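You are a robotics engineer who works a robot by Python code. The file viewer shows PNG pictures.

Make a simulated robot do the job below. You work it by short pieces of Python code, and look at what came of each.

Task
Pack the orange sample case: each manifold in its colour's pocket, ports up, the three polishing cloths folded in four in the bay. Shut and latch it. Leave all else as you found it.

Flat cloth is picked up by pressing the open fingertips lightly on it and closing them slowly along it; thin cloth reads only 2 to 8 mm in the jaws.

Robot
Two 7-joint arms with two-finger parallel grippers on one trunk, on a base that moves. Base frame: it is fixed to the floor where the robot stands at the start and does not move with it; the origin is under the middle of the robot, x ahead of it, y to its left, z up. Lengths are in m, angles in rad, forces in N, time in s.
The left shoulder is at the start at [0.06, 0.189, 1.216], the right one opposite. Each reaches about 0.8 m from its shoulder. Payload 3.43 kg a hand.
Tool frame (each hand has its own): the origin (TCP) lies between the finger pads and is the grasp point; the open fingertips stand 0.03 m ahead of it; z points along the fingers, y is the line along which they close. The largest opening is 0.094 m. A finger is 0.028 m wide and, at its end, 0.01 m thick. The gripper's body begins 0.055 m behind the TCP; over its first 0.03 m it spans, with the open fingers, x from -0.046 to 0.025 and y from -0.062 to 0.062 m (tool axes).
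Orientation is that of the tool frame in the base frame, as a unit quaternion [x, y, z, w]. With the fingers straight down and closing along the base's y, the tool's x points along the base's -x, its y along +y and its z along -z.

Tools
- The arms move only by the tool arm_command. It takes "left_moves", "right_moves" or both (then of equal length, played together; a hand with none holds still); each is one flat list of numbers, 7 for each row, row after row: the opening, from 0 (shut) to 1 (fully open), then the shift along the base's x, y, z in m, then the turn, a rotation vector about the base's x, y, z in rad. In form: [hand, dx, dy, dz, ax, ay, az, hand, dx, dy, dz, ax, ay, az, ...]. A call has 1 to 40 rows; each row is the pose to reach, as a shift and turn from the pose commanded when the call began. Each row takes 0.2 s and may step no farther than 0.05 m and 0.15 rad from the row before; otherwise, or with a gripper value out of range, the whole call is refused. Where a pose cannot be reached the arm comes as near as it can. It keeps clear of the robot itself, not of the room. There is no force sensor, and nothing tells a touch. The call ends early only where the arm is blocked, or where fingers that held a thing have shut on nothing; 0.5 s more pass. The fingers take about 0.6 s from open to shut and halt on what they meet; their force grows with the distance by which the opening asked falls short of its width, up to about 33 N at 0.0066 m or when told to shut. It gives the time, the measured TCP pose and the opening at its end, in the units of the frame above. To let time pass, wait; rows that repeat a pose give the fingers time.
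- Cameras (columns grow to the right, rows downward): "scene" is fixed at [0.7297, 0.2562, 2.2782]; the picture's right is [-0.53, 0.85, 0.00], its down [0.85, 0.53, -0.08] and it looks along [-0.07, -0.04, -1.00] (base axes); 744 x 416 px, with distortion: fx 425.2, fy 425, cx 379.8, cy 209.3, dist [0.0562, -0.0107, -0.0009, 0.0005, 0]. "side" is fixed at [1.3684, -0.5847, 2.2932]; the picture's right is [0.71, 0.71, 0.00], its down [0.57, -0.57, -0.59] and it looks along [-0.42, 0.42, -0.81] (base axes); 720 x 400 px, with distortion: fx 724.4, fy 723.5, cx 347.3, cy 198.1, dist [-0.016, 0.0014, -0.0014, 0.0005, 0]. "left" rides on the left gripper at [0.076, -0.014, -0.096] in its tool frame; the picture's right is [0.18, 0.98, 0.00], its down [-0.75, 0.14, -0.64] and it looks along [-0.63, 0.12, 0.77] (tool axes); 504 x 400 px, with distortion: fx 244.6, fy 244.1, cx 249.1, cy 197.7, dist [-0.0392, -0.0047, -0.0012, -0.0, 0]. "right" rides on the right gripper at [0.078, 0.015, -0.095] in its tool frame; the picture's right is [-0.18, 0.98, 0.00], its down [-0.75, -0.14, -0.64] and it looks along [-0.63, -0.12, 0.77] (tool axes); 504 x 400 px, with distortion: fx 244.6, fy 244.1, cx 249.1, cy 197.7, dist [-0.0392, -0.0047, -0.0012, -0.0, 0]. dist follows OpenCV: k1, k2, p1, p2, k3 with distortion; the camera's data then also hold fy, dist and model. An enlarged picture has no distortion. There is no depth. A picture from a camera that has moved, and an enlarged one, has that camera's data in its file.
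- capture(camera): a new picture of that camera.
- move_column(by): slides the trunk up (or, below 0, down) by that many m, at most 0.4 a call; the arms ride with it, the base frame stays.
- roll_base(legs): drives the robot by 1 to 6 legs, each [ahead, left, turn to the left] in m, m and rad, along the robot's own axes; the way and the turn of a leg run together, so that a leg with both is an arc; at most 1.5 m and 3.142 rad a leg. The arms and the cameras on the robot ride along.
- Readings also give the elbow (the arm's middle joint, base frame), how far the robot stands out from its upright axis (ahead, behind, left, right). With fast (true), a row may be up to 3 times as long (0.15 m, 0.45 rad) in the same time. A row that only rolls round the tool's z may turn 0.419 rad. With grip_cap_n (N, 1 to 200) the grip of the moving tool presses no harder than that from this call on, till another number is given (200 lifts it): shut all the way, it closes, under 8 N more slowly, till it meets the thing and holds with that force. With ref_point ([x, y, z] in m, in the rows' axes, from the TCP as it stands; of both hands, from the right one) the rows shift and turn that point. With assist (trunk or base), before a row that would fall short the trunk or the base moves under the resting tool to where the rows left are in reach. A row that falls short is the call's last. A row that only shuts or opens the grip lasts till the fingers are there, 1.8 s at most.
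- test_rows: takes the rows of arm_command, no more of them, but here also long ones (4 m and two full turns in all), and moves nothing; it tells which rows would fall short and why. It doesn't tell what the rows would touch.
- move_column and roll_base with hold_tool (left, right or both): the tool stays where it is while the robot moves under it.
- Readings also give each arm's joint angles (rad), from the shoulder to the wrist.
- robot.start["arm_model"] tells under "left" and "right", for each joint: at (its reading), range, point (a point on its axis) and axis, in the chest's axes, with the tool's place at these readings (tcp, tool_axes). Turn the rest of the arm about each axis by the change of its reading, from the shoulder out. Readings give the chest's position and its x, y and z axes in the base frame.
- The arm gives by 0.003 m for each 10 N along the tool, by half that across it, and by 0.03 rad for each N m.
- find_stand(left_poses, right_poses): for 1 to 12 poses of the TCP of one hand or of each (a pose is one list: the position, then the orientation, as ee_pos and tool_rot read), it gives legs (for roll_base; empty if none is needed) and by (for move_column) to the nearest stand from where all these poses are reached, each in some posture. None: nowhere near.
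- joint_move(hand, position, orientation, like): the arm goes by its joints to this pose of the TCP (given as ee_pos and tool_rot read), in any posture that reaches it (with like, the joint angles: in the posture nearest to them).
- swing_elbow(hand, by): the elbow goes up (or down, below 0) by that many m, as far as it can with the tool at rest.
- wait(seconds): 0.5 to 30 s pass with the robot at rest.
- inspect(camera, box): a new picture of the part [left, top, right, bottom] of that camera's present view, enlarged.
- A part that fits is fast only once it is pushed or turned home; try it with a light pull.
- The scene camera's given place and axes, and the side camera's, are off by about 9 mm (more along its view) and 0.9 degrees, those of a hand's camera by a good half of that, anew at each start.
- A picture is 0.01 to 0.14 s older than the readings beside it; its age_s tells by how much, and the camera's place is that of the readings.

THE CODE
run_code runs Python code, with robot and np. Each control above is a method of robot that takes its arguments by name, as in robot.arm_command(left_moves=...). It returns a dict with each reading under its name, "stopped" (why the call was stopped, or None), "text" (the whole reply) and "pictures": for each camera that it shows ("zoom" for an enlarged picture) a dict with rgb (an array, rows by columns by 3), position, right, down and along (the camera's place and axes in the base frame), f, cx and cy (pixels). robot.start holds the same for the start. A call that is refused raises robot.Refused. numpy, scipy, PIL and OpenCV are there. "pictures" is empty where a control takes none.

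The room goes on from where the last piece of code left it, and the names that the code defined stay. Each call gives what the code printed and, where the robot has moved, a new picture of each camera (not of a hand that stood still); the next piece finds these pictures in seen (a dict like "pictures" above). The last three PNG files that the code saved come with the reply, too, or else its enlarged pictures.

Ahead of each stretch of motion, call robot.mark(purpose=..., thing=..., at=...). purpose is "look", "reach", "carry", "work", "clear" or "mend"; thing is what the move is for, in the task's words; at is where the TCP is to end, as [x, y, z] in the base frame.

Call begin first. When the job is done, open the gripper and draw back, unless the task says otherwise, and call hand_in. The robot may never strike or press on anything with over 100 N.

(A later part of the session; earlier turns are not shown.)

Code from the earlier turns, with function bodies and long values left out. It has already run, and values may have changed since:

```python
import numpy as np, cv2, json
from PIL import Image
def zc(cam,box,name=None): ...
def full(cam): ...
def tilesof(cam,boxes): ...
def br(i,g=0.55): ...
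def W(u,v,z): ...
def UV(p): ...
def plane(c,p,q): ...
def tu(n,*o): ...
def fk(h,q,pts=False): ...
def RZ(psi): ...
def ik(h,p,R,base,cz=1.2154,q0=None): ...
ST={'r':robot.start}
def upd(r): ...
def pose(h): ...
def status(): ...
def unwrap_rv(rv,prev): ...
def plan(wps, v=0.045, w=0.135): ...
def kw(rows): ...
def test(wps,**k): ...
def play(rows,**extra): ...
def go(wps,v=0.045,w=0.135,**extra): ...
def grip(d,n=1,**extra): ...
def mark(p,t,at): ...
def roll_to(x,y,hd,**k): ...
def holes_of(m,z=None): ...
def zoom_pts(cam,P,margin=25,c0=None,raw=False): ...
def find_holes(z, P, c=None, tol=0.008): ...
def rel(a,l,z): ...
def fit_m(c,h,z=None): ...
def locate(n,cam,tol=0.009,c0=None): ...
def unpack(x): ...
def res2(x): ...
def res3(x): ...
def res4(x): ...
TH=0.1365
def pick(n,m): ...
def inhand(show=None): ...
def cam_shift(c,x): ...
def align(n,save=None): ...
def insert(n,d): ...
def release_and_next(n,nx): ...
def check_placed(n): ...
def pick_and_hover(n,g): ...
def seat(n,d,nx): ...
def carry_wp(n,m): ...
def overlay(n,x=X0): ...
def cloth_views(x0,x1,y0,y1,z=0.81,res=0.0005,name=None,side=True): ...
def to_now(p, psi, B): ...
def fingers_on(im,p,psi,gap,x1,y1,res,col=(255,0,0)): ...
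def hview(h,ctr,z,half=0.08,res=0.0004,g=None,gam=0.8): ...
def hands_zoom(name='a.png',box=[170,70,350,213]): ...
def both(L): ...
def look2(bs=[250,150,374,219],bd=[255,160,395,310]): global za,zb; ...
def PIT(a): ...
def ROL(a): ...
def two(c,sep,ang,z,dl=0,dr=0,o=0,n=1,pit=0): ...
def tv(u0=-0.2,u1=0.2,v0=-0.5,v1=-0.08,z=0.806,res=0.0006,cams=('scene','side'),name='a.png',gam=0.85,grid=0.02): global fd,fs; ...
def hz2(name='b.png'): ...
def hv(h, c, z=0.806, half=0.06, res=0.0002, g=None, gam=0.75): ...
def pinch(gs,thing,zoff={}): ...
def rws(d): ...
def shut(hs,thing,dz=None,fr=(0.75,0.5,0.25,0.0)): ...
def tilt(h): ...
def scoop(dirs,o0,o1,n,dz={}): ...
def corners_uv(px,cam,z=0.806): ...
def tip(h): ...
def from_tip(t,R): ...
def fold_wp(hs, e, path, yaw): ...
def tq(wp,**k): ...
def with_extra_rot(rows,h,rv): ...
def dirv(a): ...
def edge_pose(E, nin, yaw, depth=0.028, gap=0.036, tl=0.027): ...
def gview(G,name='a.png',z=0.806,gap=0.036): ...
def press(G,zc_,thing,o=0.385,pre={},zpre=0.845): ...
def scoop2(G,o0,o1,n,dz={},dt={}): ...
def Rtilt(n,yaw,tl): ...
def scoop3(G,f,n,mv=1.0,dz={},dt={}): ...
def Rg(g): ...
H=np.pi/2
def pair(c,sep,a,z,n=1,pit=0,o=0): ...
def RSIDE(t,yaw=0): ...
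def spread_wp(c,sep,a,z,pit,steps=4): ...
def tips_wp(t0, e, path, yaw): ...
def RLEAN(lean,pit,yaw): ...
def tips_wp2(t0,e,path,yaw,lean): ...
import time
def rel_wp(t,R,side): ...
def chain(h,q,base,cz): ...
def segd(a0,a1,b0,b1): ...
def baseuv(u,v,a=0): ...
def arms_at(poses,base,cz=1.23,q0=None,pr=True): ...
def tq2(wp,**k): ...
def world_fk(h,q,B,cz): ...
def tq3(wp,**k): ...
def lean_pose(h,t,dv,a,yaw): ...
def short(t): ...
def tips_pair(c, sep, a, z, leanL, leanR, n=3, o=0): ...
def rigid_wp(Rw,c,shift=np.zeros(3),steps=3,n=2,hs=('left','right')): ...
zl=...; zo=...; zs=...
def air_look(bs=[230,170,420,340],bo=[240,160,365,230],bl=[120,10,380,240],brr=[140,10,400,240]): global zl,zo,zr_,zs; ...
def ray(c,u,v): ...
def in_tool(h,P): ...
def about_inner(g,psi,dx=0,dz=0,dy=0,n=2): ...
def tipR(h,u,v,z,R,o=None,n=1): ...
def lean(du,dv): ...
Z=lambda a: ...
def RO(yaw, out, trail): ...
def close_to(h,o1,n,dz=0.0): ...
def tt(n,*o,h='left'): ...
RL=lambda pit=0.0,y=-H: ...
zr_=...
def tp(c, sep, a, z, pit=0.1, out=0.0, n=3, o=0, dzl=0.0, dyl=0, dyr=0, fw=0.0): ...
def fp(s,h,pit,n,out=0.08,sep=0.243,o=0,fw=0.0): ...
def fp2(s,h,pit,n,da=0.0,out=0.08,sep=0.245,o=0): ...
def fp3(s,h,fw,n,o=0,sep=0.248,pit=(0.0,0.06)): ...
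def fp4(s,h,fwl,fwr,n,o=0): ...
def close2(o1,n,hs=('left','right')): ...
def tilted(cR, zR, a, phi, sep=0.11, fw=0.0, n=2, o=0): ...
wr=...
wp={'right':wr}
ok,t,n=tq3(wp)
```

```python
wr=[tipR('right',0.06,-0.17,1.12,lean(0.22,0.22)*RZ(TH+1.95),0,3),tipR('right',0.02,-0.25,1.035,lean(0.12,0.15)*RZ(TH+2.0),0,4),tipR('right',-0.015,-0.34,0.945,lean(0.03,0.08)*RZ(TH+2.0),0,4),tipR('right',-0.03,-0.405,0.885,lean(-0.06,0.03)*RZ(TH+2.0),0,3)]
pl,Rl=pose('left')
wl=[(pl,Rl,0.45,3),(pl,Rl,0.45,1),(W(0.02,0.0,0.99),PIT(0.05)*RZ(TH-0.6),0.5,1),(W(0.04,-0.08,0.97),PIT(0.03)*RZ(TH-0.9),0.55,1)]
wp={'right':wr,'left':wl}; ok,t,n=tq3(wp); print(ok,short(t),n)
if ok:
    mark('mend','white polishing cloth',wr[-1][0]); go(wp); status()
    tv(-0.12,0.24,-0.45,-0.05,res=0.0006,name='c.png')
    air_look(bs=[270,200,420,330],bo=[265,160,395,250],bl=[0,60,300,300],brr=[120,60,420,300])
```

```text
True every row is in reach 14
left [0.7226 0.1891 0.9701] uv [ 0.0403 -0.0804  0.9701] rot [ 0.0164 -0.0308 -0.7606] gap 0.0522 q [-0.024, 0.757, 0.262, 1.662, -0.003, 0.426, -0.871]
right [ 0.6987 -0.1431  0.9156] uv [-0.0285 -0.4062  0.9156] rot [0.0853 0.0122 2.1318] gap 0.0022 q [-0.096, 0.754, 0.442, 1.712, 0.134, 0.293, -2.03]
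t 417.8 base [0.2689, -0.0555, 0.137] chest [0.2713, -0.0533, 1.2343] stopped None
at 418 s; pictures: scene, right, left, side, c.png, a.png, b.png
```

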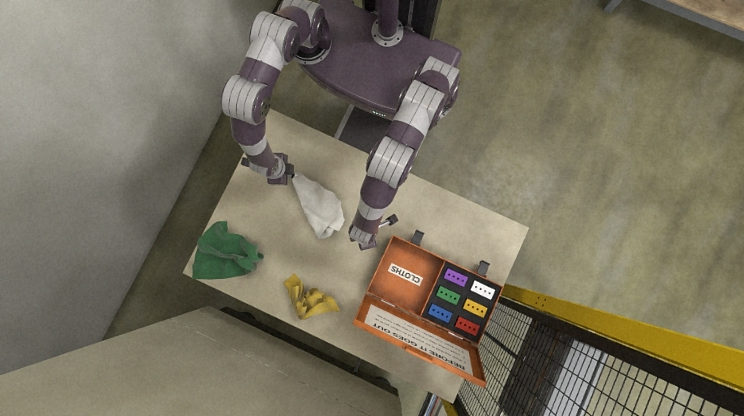

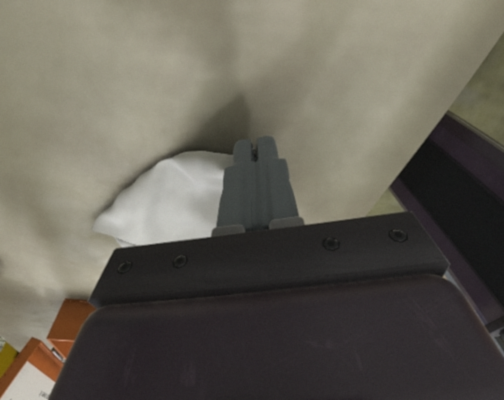

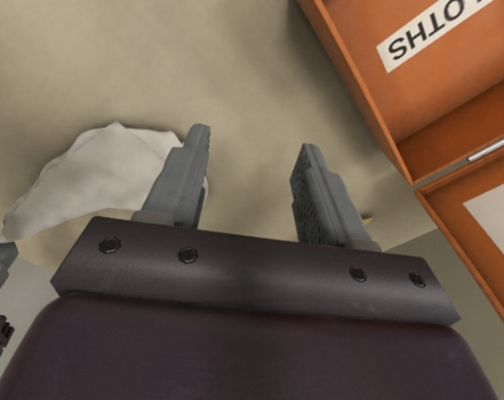

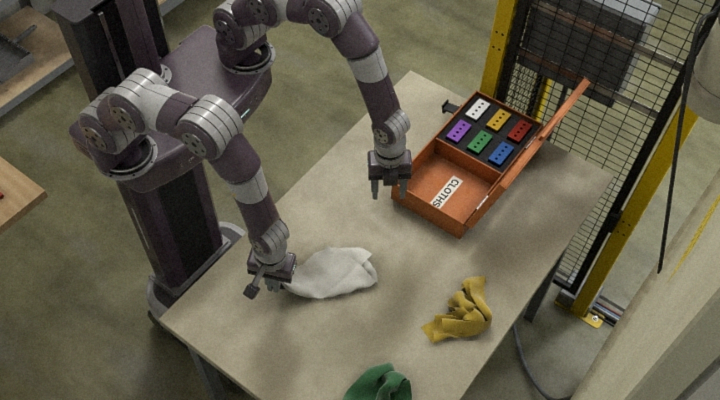

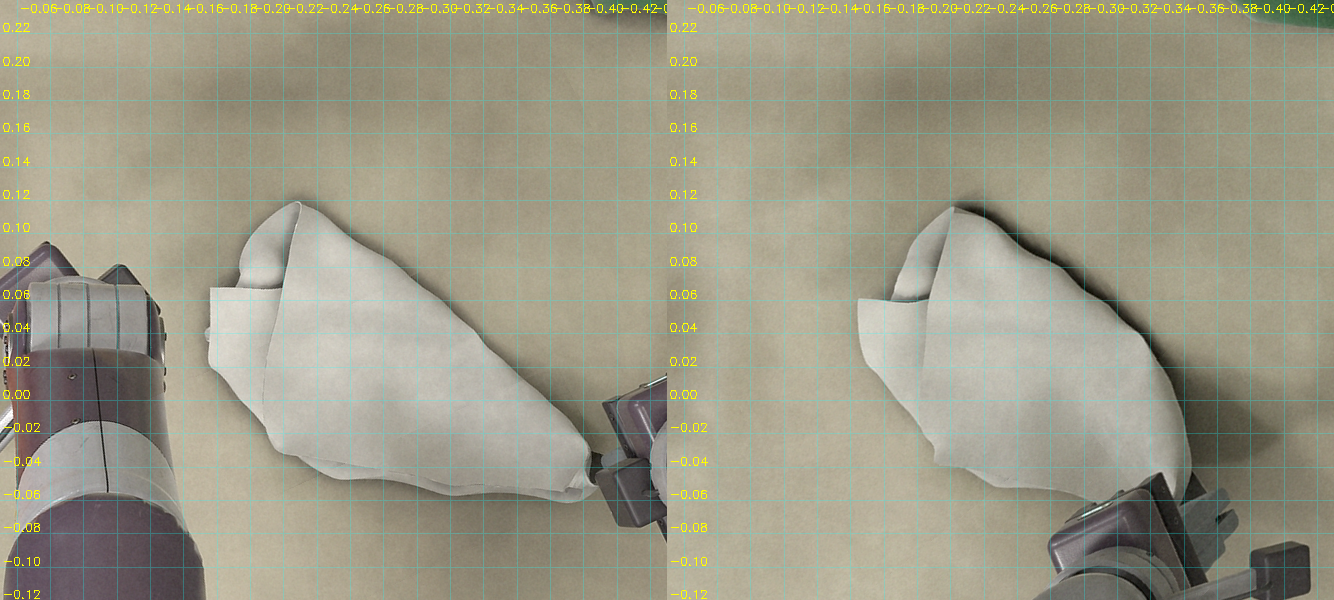

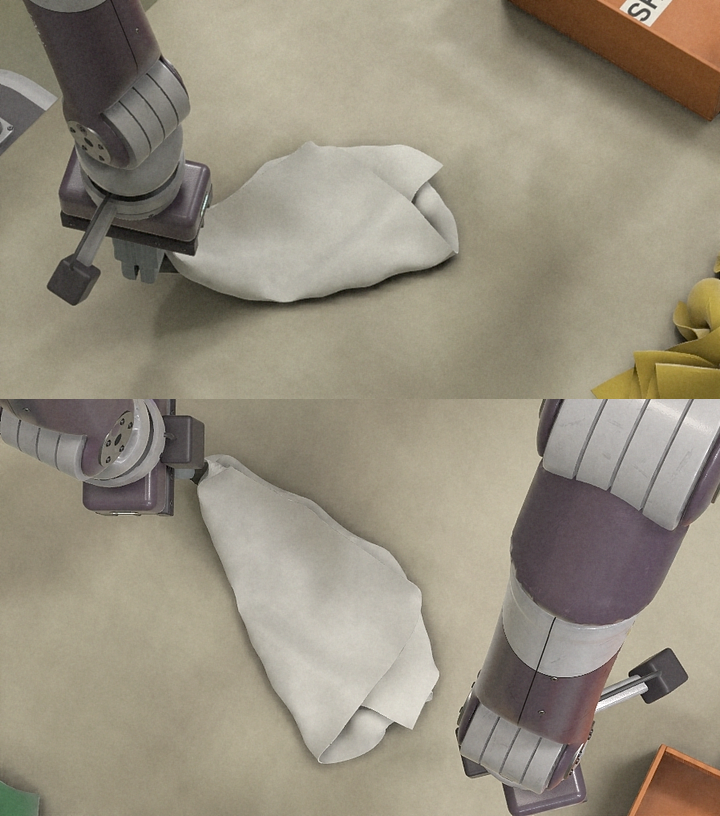

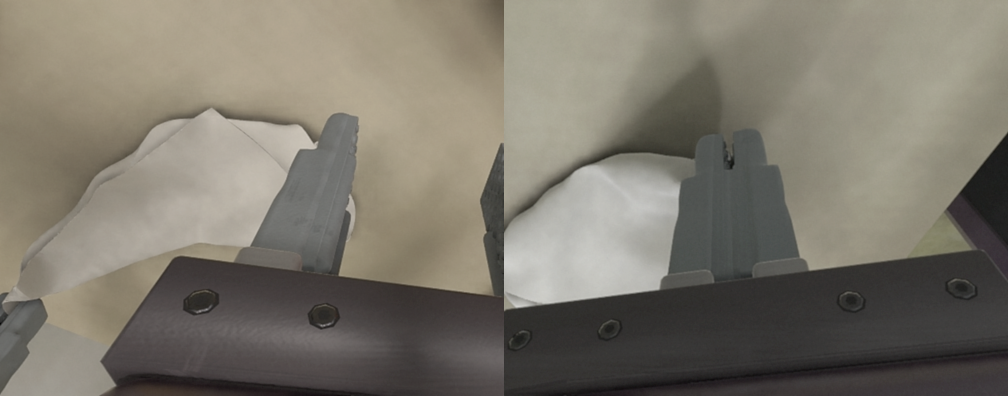

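```python
tu('L',(zl,212,108),(zs,310,141)); tu('L',(zl,212,108),(zo,421,596-399))
wl=[(W(0.0,-0.165,0.925),PIT(0.02)*RZ(TH-1.35),0.52,3),(W(-0.008,-0.207,0.885),PIT(0.012)*RZ(TH-H-0.1),0.52,2)]
mark('reach','white polishing cloth',wl[-1][0]); go({'left':wl}); status()
zl=zc('left',[150,50,370,225]); Image.fromarray(br(zl['rgb'],0.8)).save('a.png')
Image.fromarray(hv('left',(-0.01,-0.215),z=0.812,half=0.055,res=0.00016)).save('b.png')
```

```text
L [-0.0306 -0.212   0.8104] [0.0038, 0.0038]
L [-0.0267 -0.2132  0.8061] [0.0004, 0.0004]
left [0.6916 0.0574 0.8853] uv [-0.0083 -0.2066  0.8853] rot [ 0.0155 -0.0111 -1.5368] gap 0.0492 q [-0.353, 0.923, 0.351, 1.604, -0.028, 0.246, -1.292]
right [ 0.6988 -0.1437  0.9153] uv [-0.0285 -0.4068  0.9153] rot [0.0853 0.0122 2.1318] gap 0.0022 q [-0.096, 0.754, 0.442, 1.712, 0.136, 0.293, -2.03]
t 420.3 base [0.2689, -0.0555, 0.137] chest [0.2714, -0.0542, 1.2341] stopped None
at 420 s; pictures: scene, left, side, a.png, b.png
```

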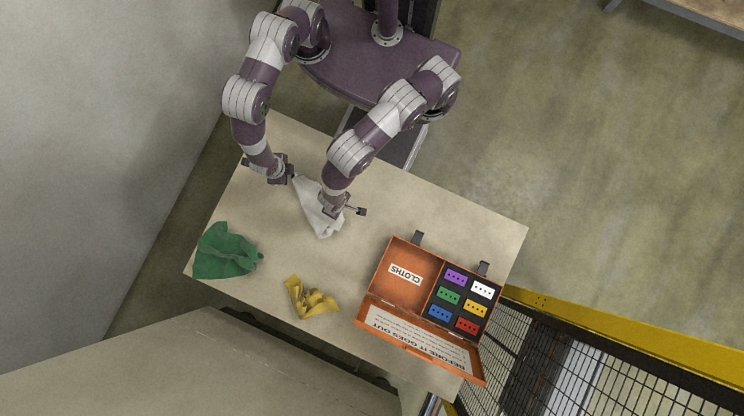

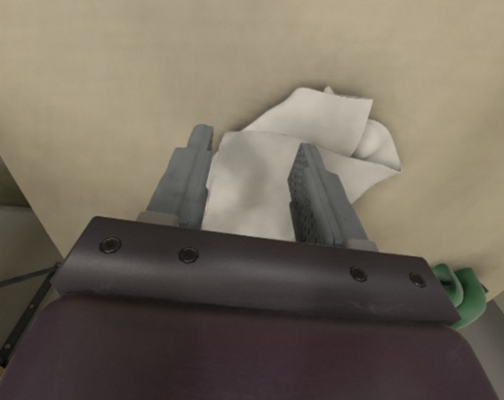

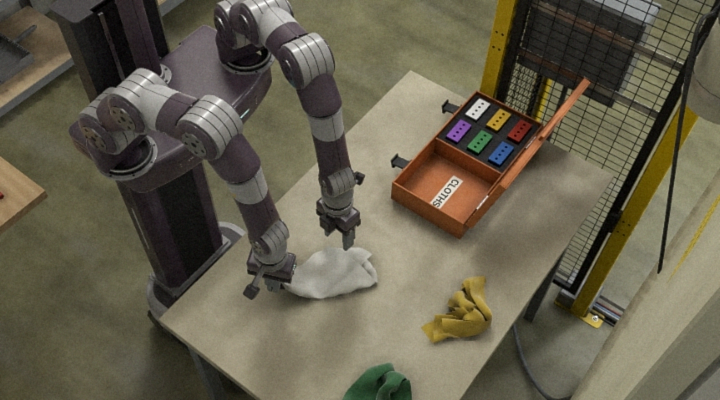

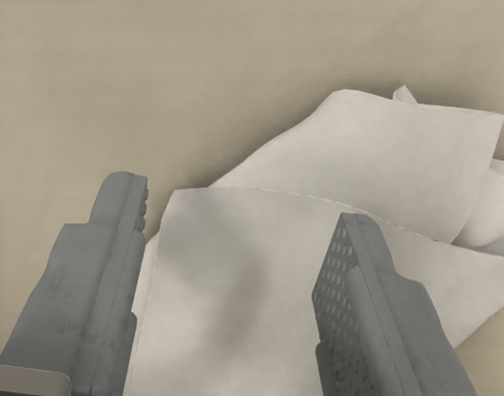

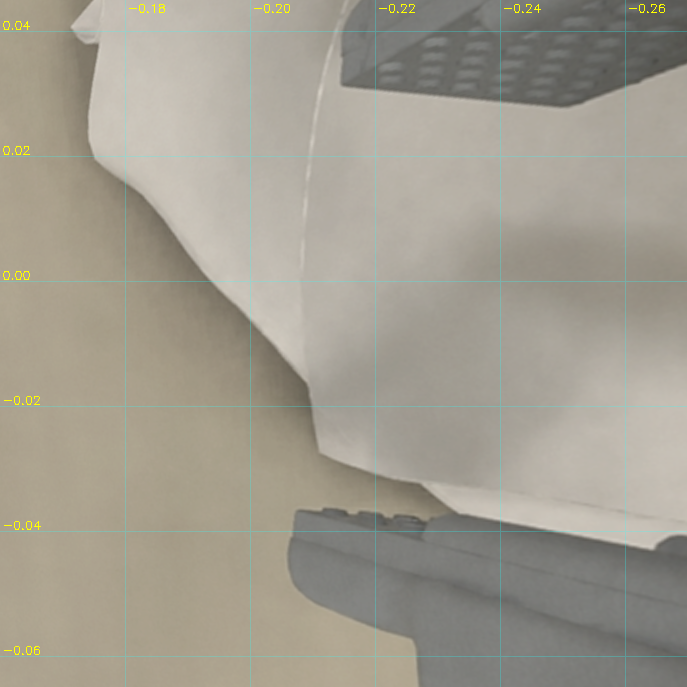

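```python
p,R,n=edge_pose((-0.0295,-0.2215),-0.15,-H-0.15,depth=0.036,gap=0.043,tl=0.03); G={'left':(p,PIT(0.01)*R,n)}
zc_=0.8335
wp={'left':[([*p[:2],0.85],G['left'][1],0.46,1),([*p[:2],zc_],G['left'][1],0.46,2)]}
mark('reach','white polishing cloth',wp['left'][-1][0]); r=go(wp); lag=r['left_ee_pos'][2]-zc_; print('lag',lag,tilt('left'),r['stopped'])
a=zc('left',[170,80,350,223])['rgb']
if 0.001<lag<0.004 and not r['stopped']:
    r=scoop3(G,0.4,4)
b=zc('left',[170,80,350,223])['rgb']; Image.fromarray(br(np.hstack([a,b]),0.8)).save('a.png')
```

```text
lag 0.0020000000000000018 [ 0.0384 -0.0012] None
gaps {'left': 0.0168} z {'left': 0.8361} 422.3
at 422 s; pictures: scene, left, side, a.png
```

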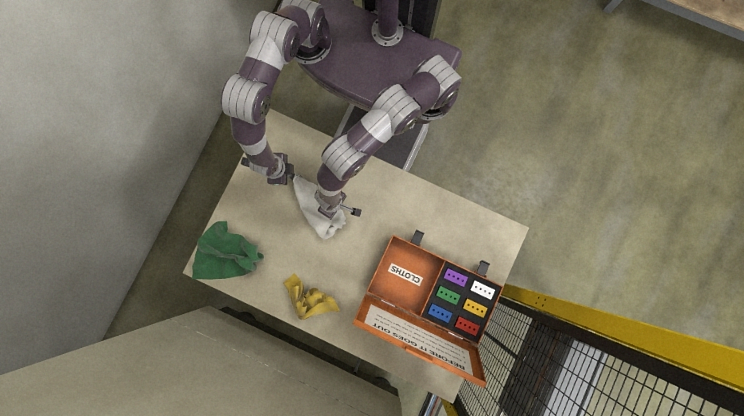

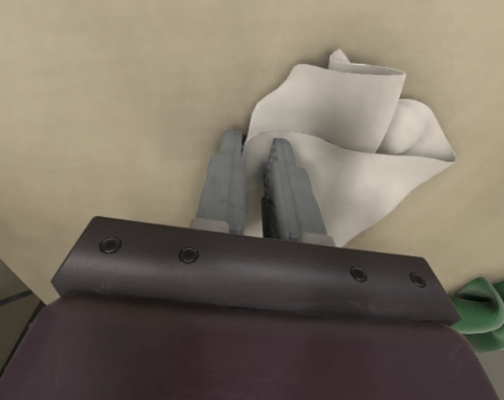

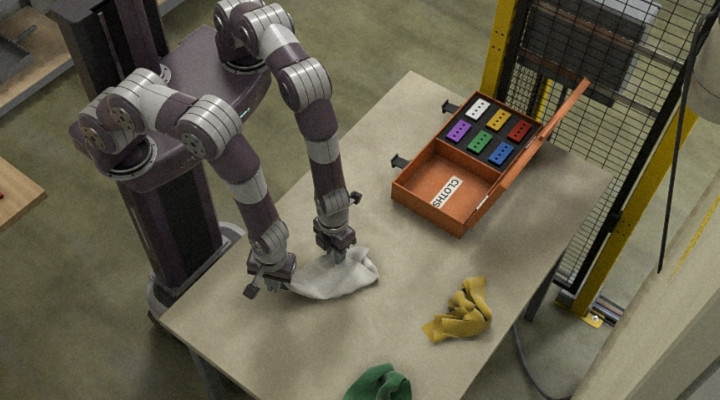

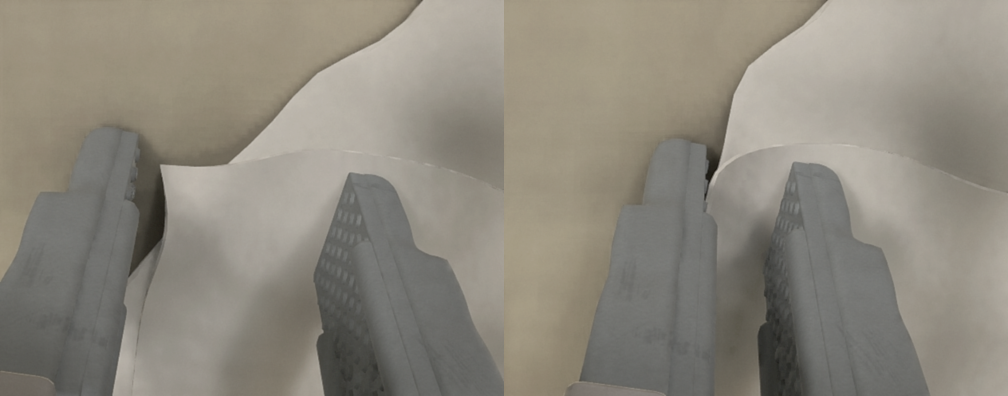

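```python
r=scoop3(G,0.0,3); r=grip({'left':0}); print(r['left_finger_gap'])
if r['left_finger_gap']>0.0012:
    p,R=pose('left'); mark('carry','white polishing cloth',p+[0,0,0.06]); go({'left':[(p+[0,0,0.06],R,0,3)]}); status()
air_look(bs=[270,200,400,320],bo=[285,175,375,245],bl=[150,50,370,225],brr=[60,100,280,275])
```

```text
gaps {'left': 0.0034} z {'left': 0.8365} 423.2
0.0034
left [0.7085 0.0395 0.8929] uv [ 0.006  -0.2267  0.8929] rot [ 0.0311 -0.0267 -1.5819] gap 0.0025 q [-0.389, 0.934, 0.33, 1.552, -0.04, 0.291, -1.292]
right [ 0.699  -0.1437  0.9156] uv [-0.0283 -0.4069  0.9156] rot [0.0853 0.0122 2.1318] gap 0.0022 q [-0.096, 0.754, 0.442, 1.712, 0.136, 0.295, -2.03]
t 424.6 base [0.269, -0.0555, 0.137] chest [0.2715, -0.0542, 1.2341] stopped None
at 425 s; pictures: scene, left, side, a.png, b.png
```

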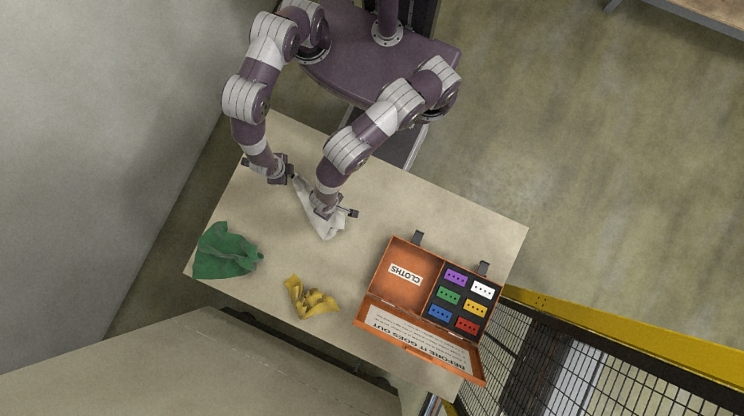

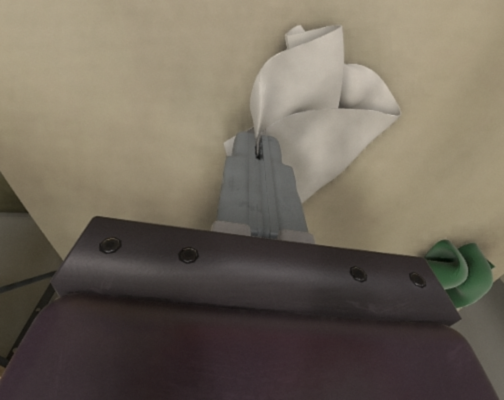

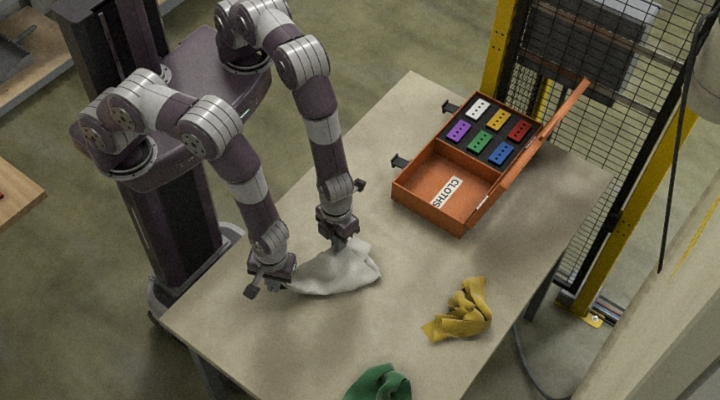

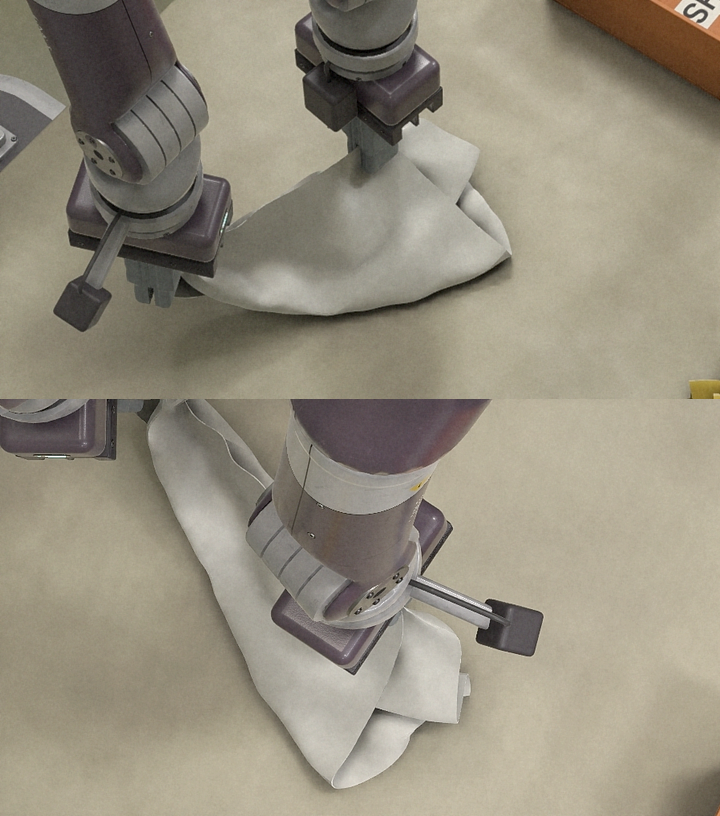

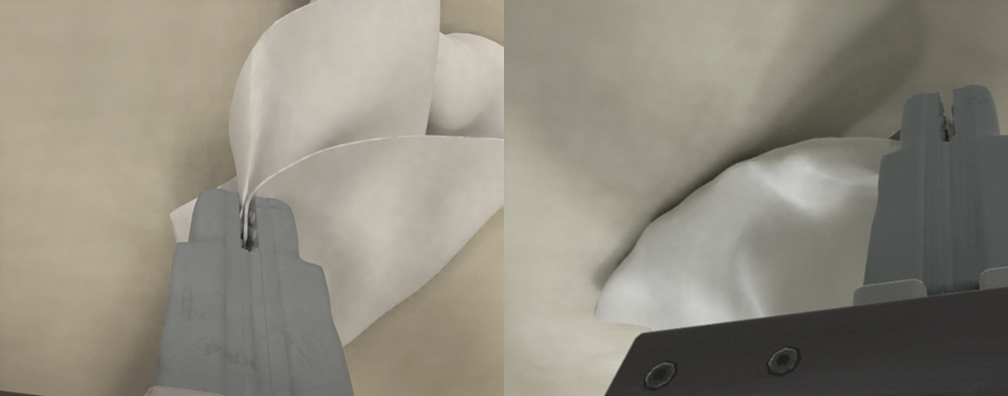

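```python
tR=tip('right'); R=pose('left')[1]
wl=[tipR('left',0.0,-0.245,0.97,R,0,3),tipR('left',-0.003,-0.252,1.035,R,0,3),tipR('left',-0.003,-0.25,1.06,R,0,4)]
print([round(np.linalg.norm(w[0]+w[1].apply([0,0,.03])-tR),3) for w in wl])
wp={'left':wl}; ok,t,n=tq3(wp); print(ok,short(t),n)
if ok:
    mark('mend','white polishing cloth',wl[-1][0]); r=go(wp,grip_cap_n=3); status()
air_look(bs=[250,170,400,330],bo=[265,160,385,245],bl=[120,10,400,230],brr=[60,100,400,320])
```

```text
[np.float64(0.184), np.float64(0.216), np.float64(0.235)]
True every row is in reach 10
left [0.7019 0.0144 1.0897] uv [-0.0039 -0.2506  1.0897] rot [ 0.0289 -0.0267 -1.5819] gap 0.0025 q [-0.452, 0.497, 0.194, 1.721, -0.019, 0.695, -1.253]
right [ 0.6991 -0.1433  0.9158] uv [-0.0282 -0.4065  0.9158] rot [0.0853 0.0097 2.1318] gap 0.0022 q [-0.096, 0.754, 0.442, 1.71, 0.141, 0.295, -2.035]
t 427.3 base [0.2689, -0.0555, 0.137] chest [0.2713, -0.0542, 1.2342] stopped None
at 427 s; pictures: scene, left, side, a.png, b.png
```

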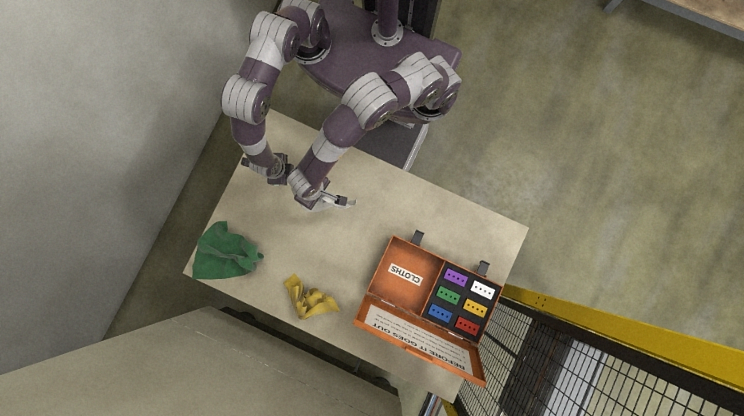

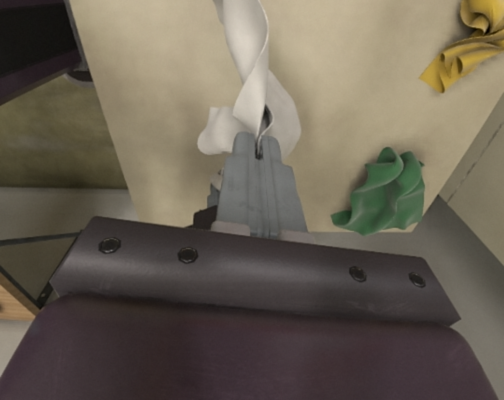

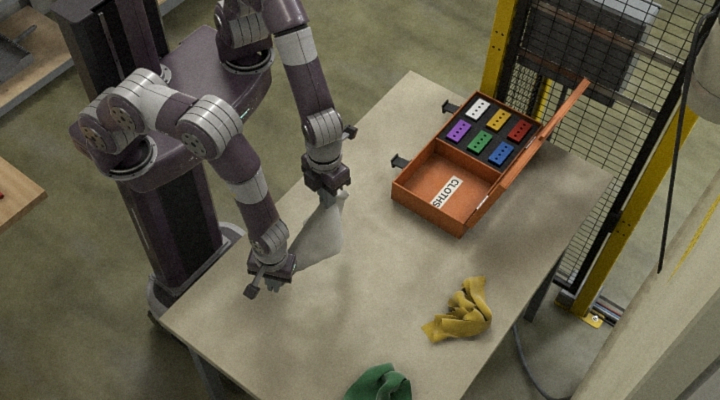

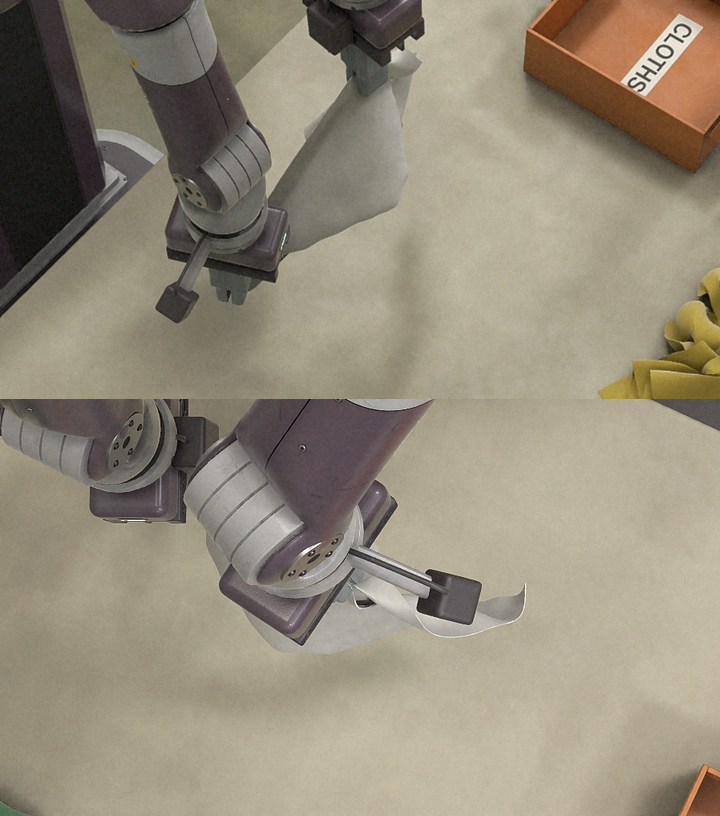

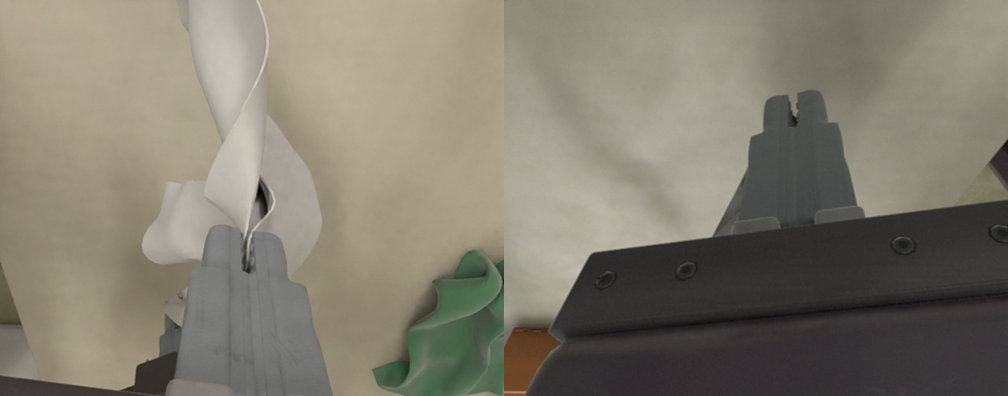

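```python
p,R=pose('left'); d=tip('left')-tip('right'); d/=np.linalg.norm(d)
mark('mend','white polishing cloth',p+0.02*d); r=go({'left':[(p+0.004*d+[0,0,0.021],R,0,4)]},grip_cap_n=2); status(); print(np.linalg.norm(tip('left')-tip('right')))
air_look(bs=[250,170,400,330],bo=[265,160,385,245],bl=[150,30,370,205],brr=[160,100,360,260])
```

```text
left [0.7022 0.0173 1.1134] uv [-0.0032 -0.2478  1.1134] rot [ 0.0267 -0.0267 -1.5819] gap 0.0024 q [-0.443, 0.461, 0.169, 1.719, -0.014, 0.757, -1.265]
right [ 0.6991 -0.1431  0.9164] uv [-0.0281 -0.4063  0.9164] rot [0.0877 0.0073 2.129 ] gap 0.0024 q [-0.096, 0.752, 0.442, 1.71, 0.147, 0.297, -2.04]
t 428.4 base [0.2689, -0.0555, 0.137] chest [0.2711, -0.0542, 1.2342] stopped None
0.25350369932345923
at 428 s; pictures: scene, left, side, a.png, b.png
```

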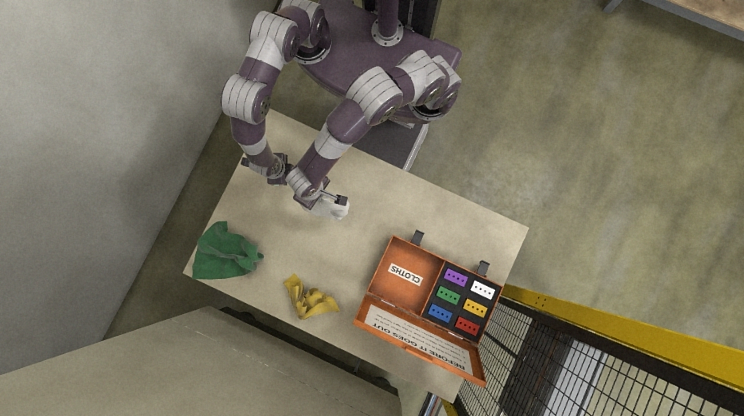

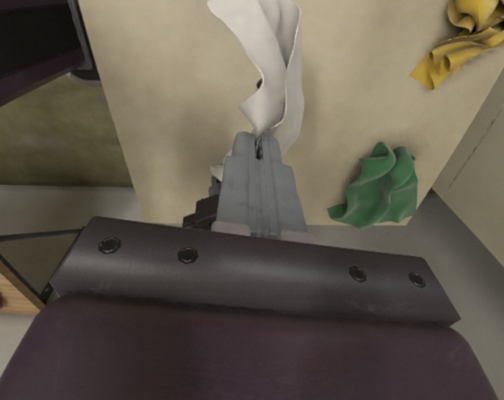

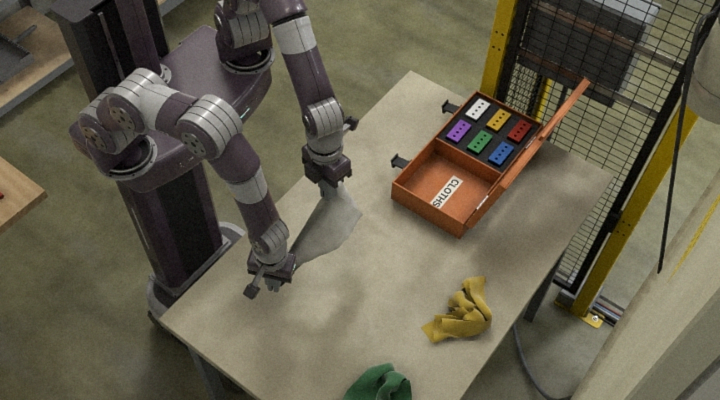

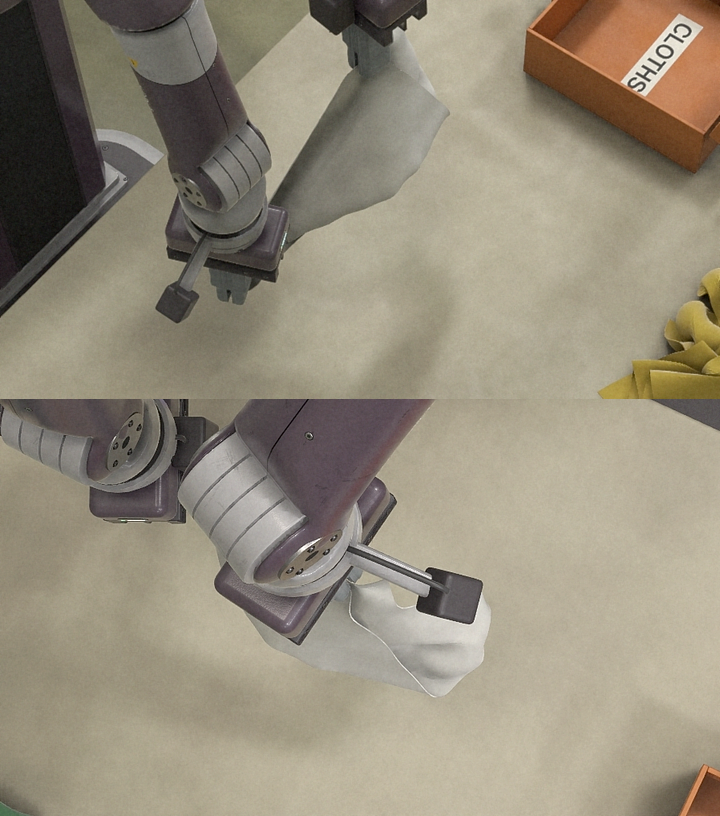

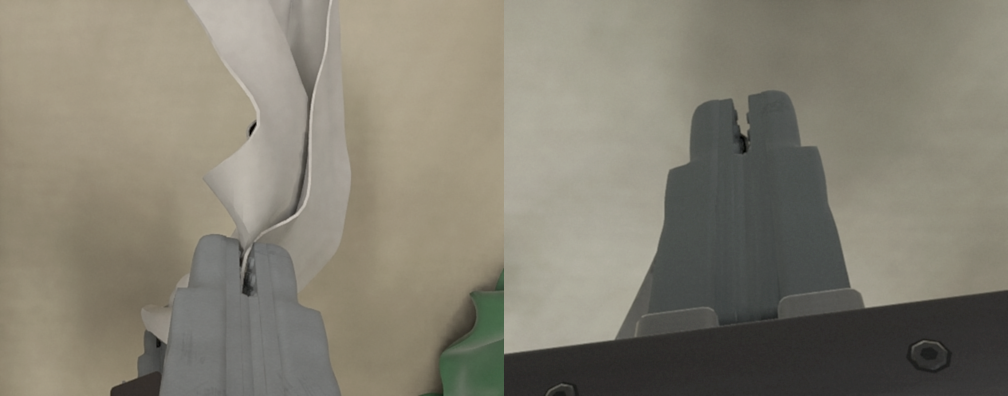

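```python
R=PIT(0.012)*RZ(TH-H-0.1)
wl=[tipR('left',0.045,-0.245,1.02,R,0,3),tipR('left',0.06,-0.225,0.965,R,0,2),tipR('left',0.025,-0.205,0.895,R,0,3),tipR('left',-0.03,-0.19,0.828,R,0,3),tipR('left',-0.046,-0.19,0.826,R,0.33,3),tipR('left',-0.062,-0.19,0.828,R,0.36,2),tipR('left',-0.05,-0.195,0.865,R,0.44,2)]
print([round(np.linalg.norm(w[0]+w[1].apply([0,0,.03])-tip('right')),3) for w in wl])
wp={'left':wl}; ok,t,n=tq3(wp); print(ok,short(t),n)
if ok:
    mark('mend','white polishing cloth',wl[3][0]); r=go(wp,grip_cap_n=200); status()
air_look(bs=[250,190,400,330],bo=[265,160,385,245],bl=[120,10,440,260],brr=[60,100,360,320])
Image.fromarray(hv('left',(-0.01,-0.21),z=0.81,half=0.08,res=0.00022)).save('c.png')
```

```text
[np.float64(0.222), np.float64(0.216), np.float64(0.208), np.float64(0.223), np.float64(0.224), np.float64(0.225), np.float64(0.212)]
True every row is in reach 18
left [0.648  0.0632 0.8963] uv [-0.0507 -0.1949  0.8963] rot [ 0.0133 -0.0088 -1.5368] gap 0.0417 q [-0.363, 0.813, 0.417, 1.766, -0.054, 0.131, -1.255]
right [ 0.6986 -0.1435  0.9154] uv [-0.0287 -0.4066  0.9154] rot [0.0853 0.0122 2.1318] gap 0.0022 q [-0.096, 0.74, 0.478, 1.684, 0.133, 0.3, -2.028]
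t 435.3 base [0.2689, -0.0555, 0.137] chest [0.2711, -0.0541, 1.2352] stopped None
at 435 s; pictures: scene, left, side, a.png, b.png, c.png
```

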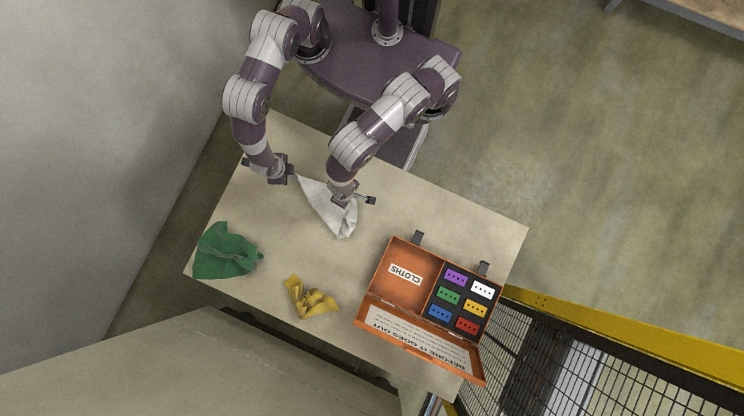

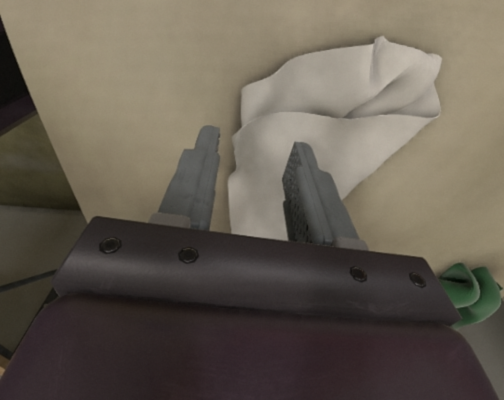

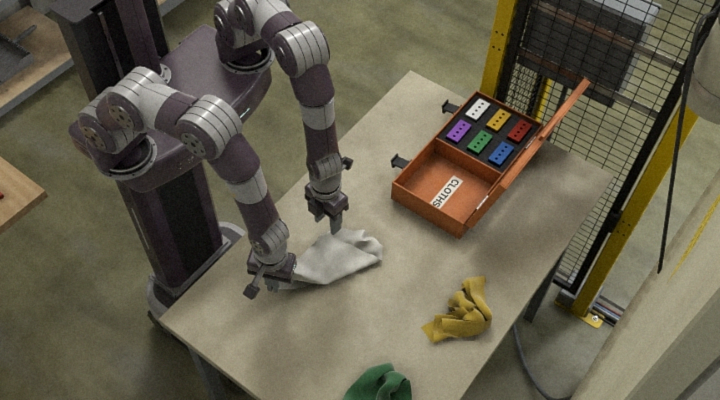

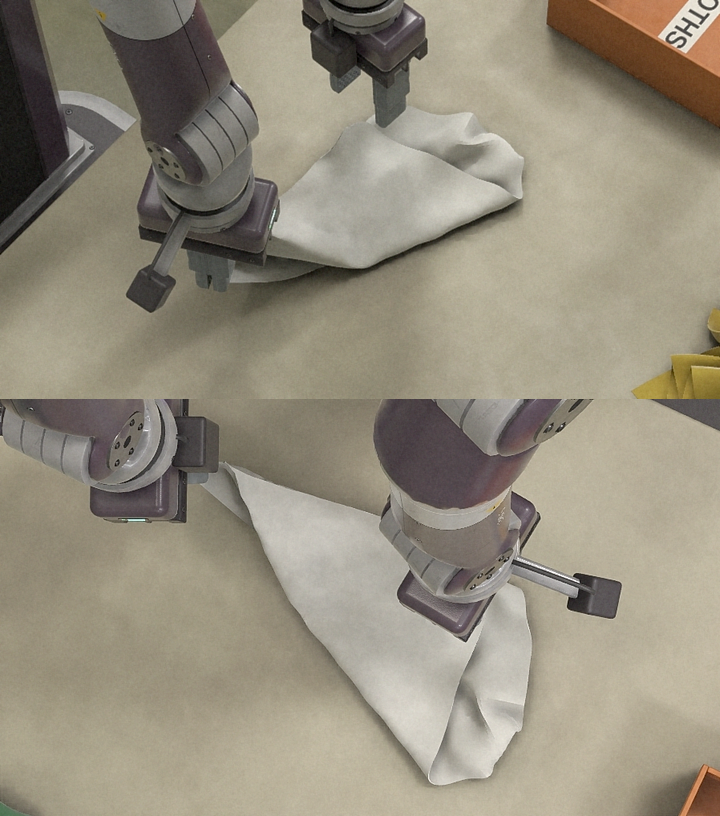

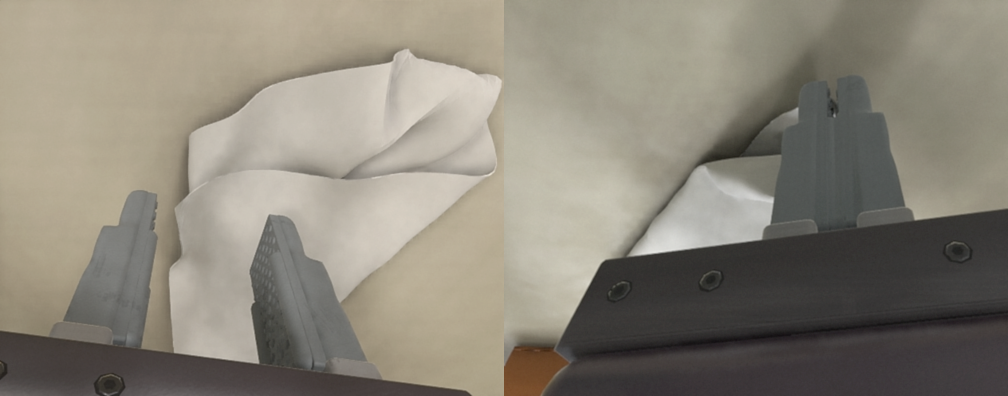

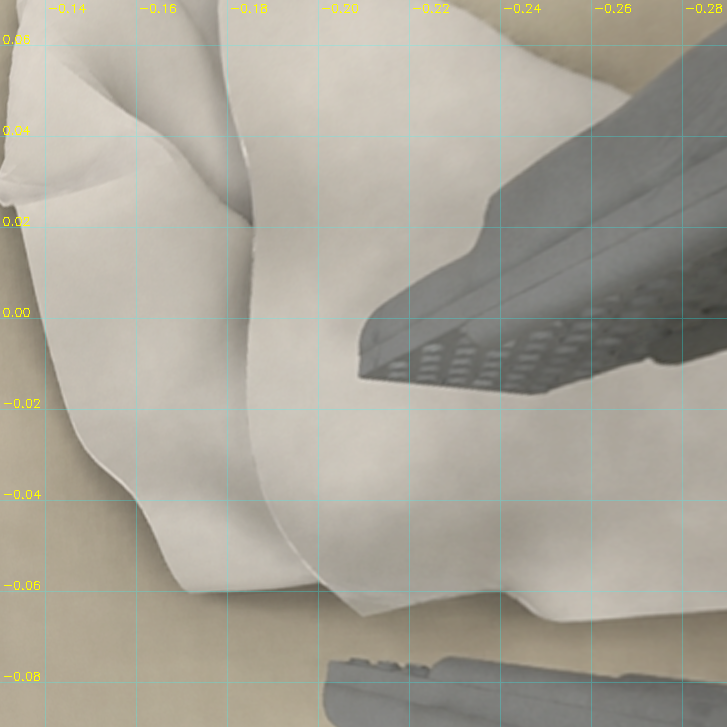

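```python
import inspect as _insp
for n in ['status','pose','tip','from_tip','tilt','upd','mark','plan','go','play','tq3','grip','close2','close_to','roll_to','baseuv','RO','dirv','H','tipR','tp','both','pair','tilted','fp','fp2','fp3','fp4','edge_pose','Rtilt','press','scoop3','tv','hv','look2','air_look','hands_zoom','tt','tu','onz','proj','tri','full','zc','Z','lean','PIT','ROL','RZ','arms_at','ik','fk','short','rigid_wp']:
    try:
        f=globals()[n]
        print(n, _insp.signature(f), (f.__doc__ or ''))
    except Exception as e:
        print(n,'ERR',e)
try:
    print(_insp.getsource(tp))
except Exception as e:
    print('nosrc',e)
status()
```

```text
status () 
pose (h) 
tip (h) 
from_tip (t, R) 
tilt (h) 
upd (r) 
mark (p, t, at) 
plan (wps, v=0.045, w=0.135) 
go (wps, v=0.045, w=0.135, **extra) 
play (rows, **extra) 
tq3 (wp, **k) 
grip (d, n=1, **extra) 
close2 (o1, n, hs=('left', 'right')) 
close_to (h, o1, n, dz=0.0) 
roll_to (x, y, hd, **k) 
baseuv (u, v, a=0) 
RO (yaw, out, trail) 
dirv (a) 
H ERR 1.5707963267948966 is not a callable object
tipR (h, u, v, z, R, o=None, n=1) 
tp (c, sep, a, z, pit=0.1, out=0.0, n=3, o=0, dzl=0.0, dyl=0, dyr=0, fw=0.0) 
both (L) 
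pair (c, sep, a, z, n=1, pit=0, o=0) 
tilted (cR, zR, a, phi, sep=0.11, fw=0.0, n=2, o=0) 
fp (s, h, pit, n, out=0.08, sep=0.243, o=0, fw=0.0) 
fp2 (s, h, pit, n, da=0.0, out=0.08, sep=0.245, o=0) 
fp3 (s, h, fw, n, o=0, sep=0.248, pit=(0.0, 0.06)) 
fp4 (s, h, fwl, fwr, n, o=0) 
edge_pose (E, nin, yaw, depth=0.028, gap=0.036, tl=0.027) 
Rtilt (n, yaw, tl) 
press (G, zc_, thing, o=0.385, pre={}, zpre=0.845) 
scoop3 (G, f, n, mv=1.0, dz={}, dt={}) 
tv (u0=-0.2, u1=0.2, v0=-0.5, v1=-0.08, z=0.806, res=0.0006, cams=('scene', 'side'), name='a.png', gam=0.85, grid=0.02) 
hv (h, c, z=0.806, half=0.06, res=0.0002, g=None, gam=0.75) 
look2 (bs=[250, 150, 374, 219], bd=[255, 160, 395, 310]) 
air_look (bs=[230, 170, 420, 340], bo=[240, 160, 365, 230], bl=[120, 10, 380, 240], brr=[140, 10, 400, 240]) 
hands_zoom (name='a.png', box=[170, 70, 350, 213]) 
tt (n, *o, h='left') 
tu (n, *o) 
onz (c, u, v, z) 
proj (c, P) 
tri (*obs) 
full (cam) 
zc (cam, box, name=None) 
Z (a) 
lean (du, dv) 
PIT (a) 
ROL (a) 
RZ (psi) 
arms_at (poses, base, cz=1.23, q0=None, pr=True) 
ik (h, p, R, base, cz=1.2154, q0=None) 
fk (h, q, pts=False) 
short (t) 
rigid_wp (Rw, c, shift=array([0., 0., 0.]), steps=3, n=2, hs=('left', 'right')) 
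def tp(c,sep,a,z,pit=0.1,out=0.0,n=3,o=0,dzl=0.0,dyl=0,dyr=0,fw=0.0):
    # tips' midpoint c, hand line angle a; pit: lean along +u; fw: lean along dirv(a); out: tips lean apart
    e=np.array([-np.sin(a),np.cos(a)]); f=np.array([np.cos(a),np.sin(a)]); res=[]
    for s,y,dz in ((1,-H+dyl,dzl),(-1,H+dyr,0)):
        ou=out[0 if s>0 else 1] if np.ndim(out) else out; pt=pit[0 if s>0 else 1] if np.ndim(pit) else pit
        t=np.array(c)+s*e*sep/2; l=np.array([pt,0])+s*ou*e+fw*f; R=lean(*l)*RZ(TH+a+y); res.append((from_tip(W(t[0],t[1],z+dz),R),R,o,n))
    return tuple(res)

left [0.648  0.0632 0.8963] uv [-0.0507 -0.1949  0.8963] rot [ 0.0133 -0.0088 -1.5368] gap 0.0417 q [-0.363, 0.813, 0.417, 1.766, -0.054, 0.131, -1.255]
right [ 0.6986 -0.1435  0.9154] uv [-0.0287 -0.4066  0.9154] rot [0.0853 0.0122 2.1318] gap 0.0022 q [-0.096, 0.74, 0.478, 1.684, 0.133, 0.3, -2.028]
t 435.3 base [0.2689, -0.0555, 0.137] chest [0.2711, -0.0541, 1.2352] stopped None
at 435 s; pictures: none, as the robot has not moved
```

```python
tv(-0.2,0.44,-0.62,0.0,res=0.0009,name='a.png')
from PIL import Image
pl=full('left'); pr=full('right')
print(type(pl))
```

```text
<class 'dict'>
at 435 s; pictures: a.png
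```

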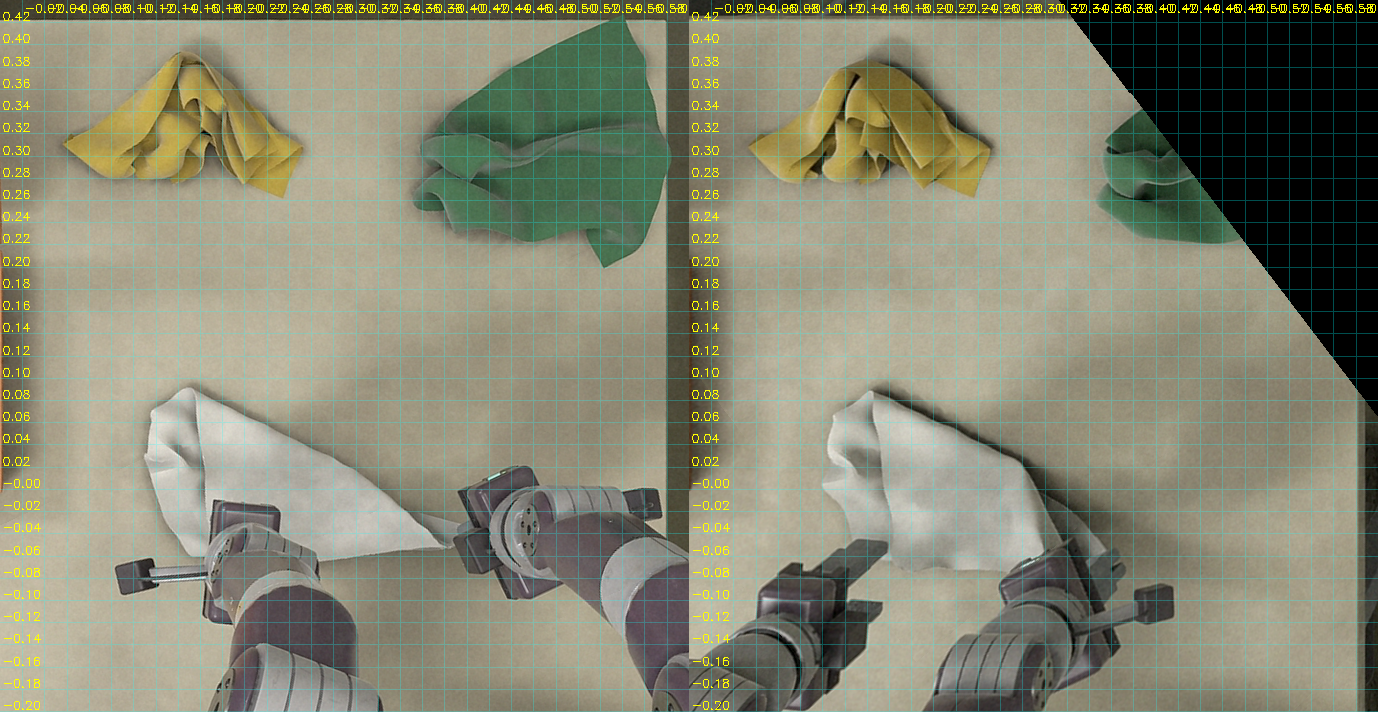

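```python
im=hv('left',(-0.04,-0.21),z=0.808,half=0.075,res=0.00022)
z1=zc('left',[130,30,380,230])
Image.fromarray(im).save('a.png')
Image.fromarray(br(z1['rgb'],0.8)).save('b.png')
Image.fromarray(br(full('right')['rgb'],0.8)).save('c.png')
```

```text
at 435 s; pictures: a.png, b.png, c.png
```

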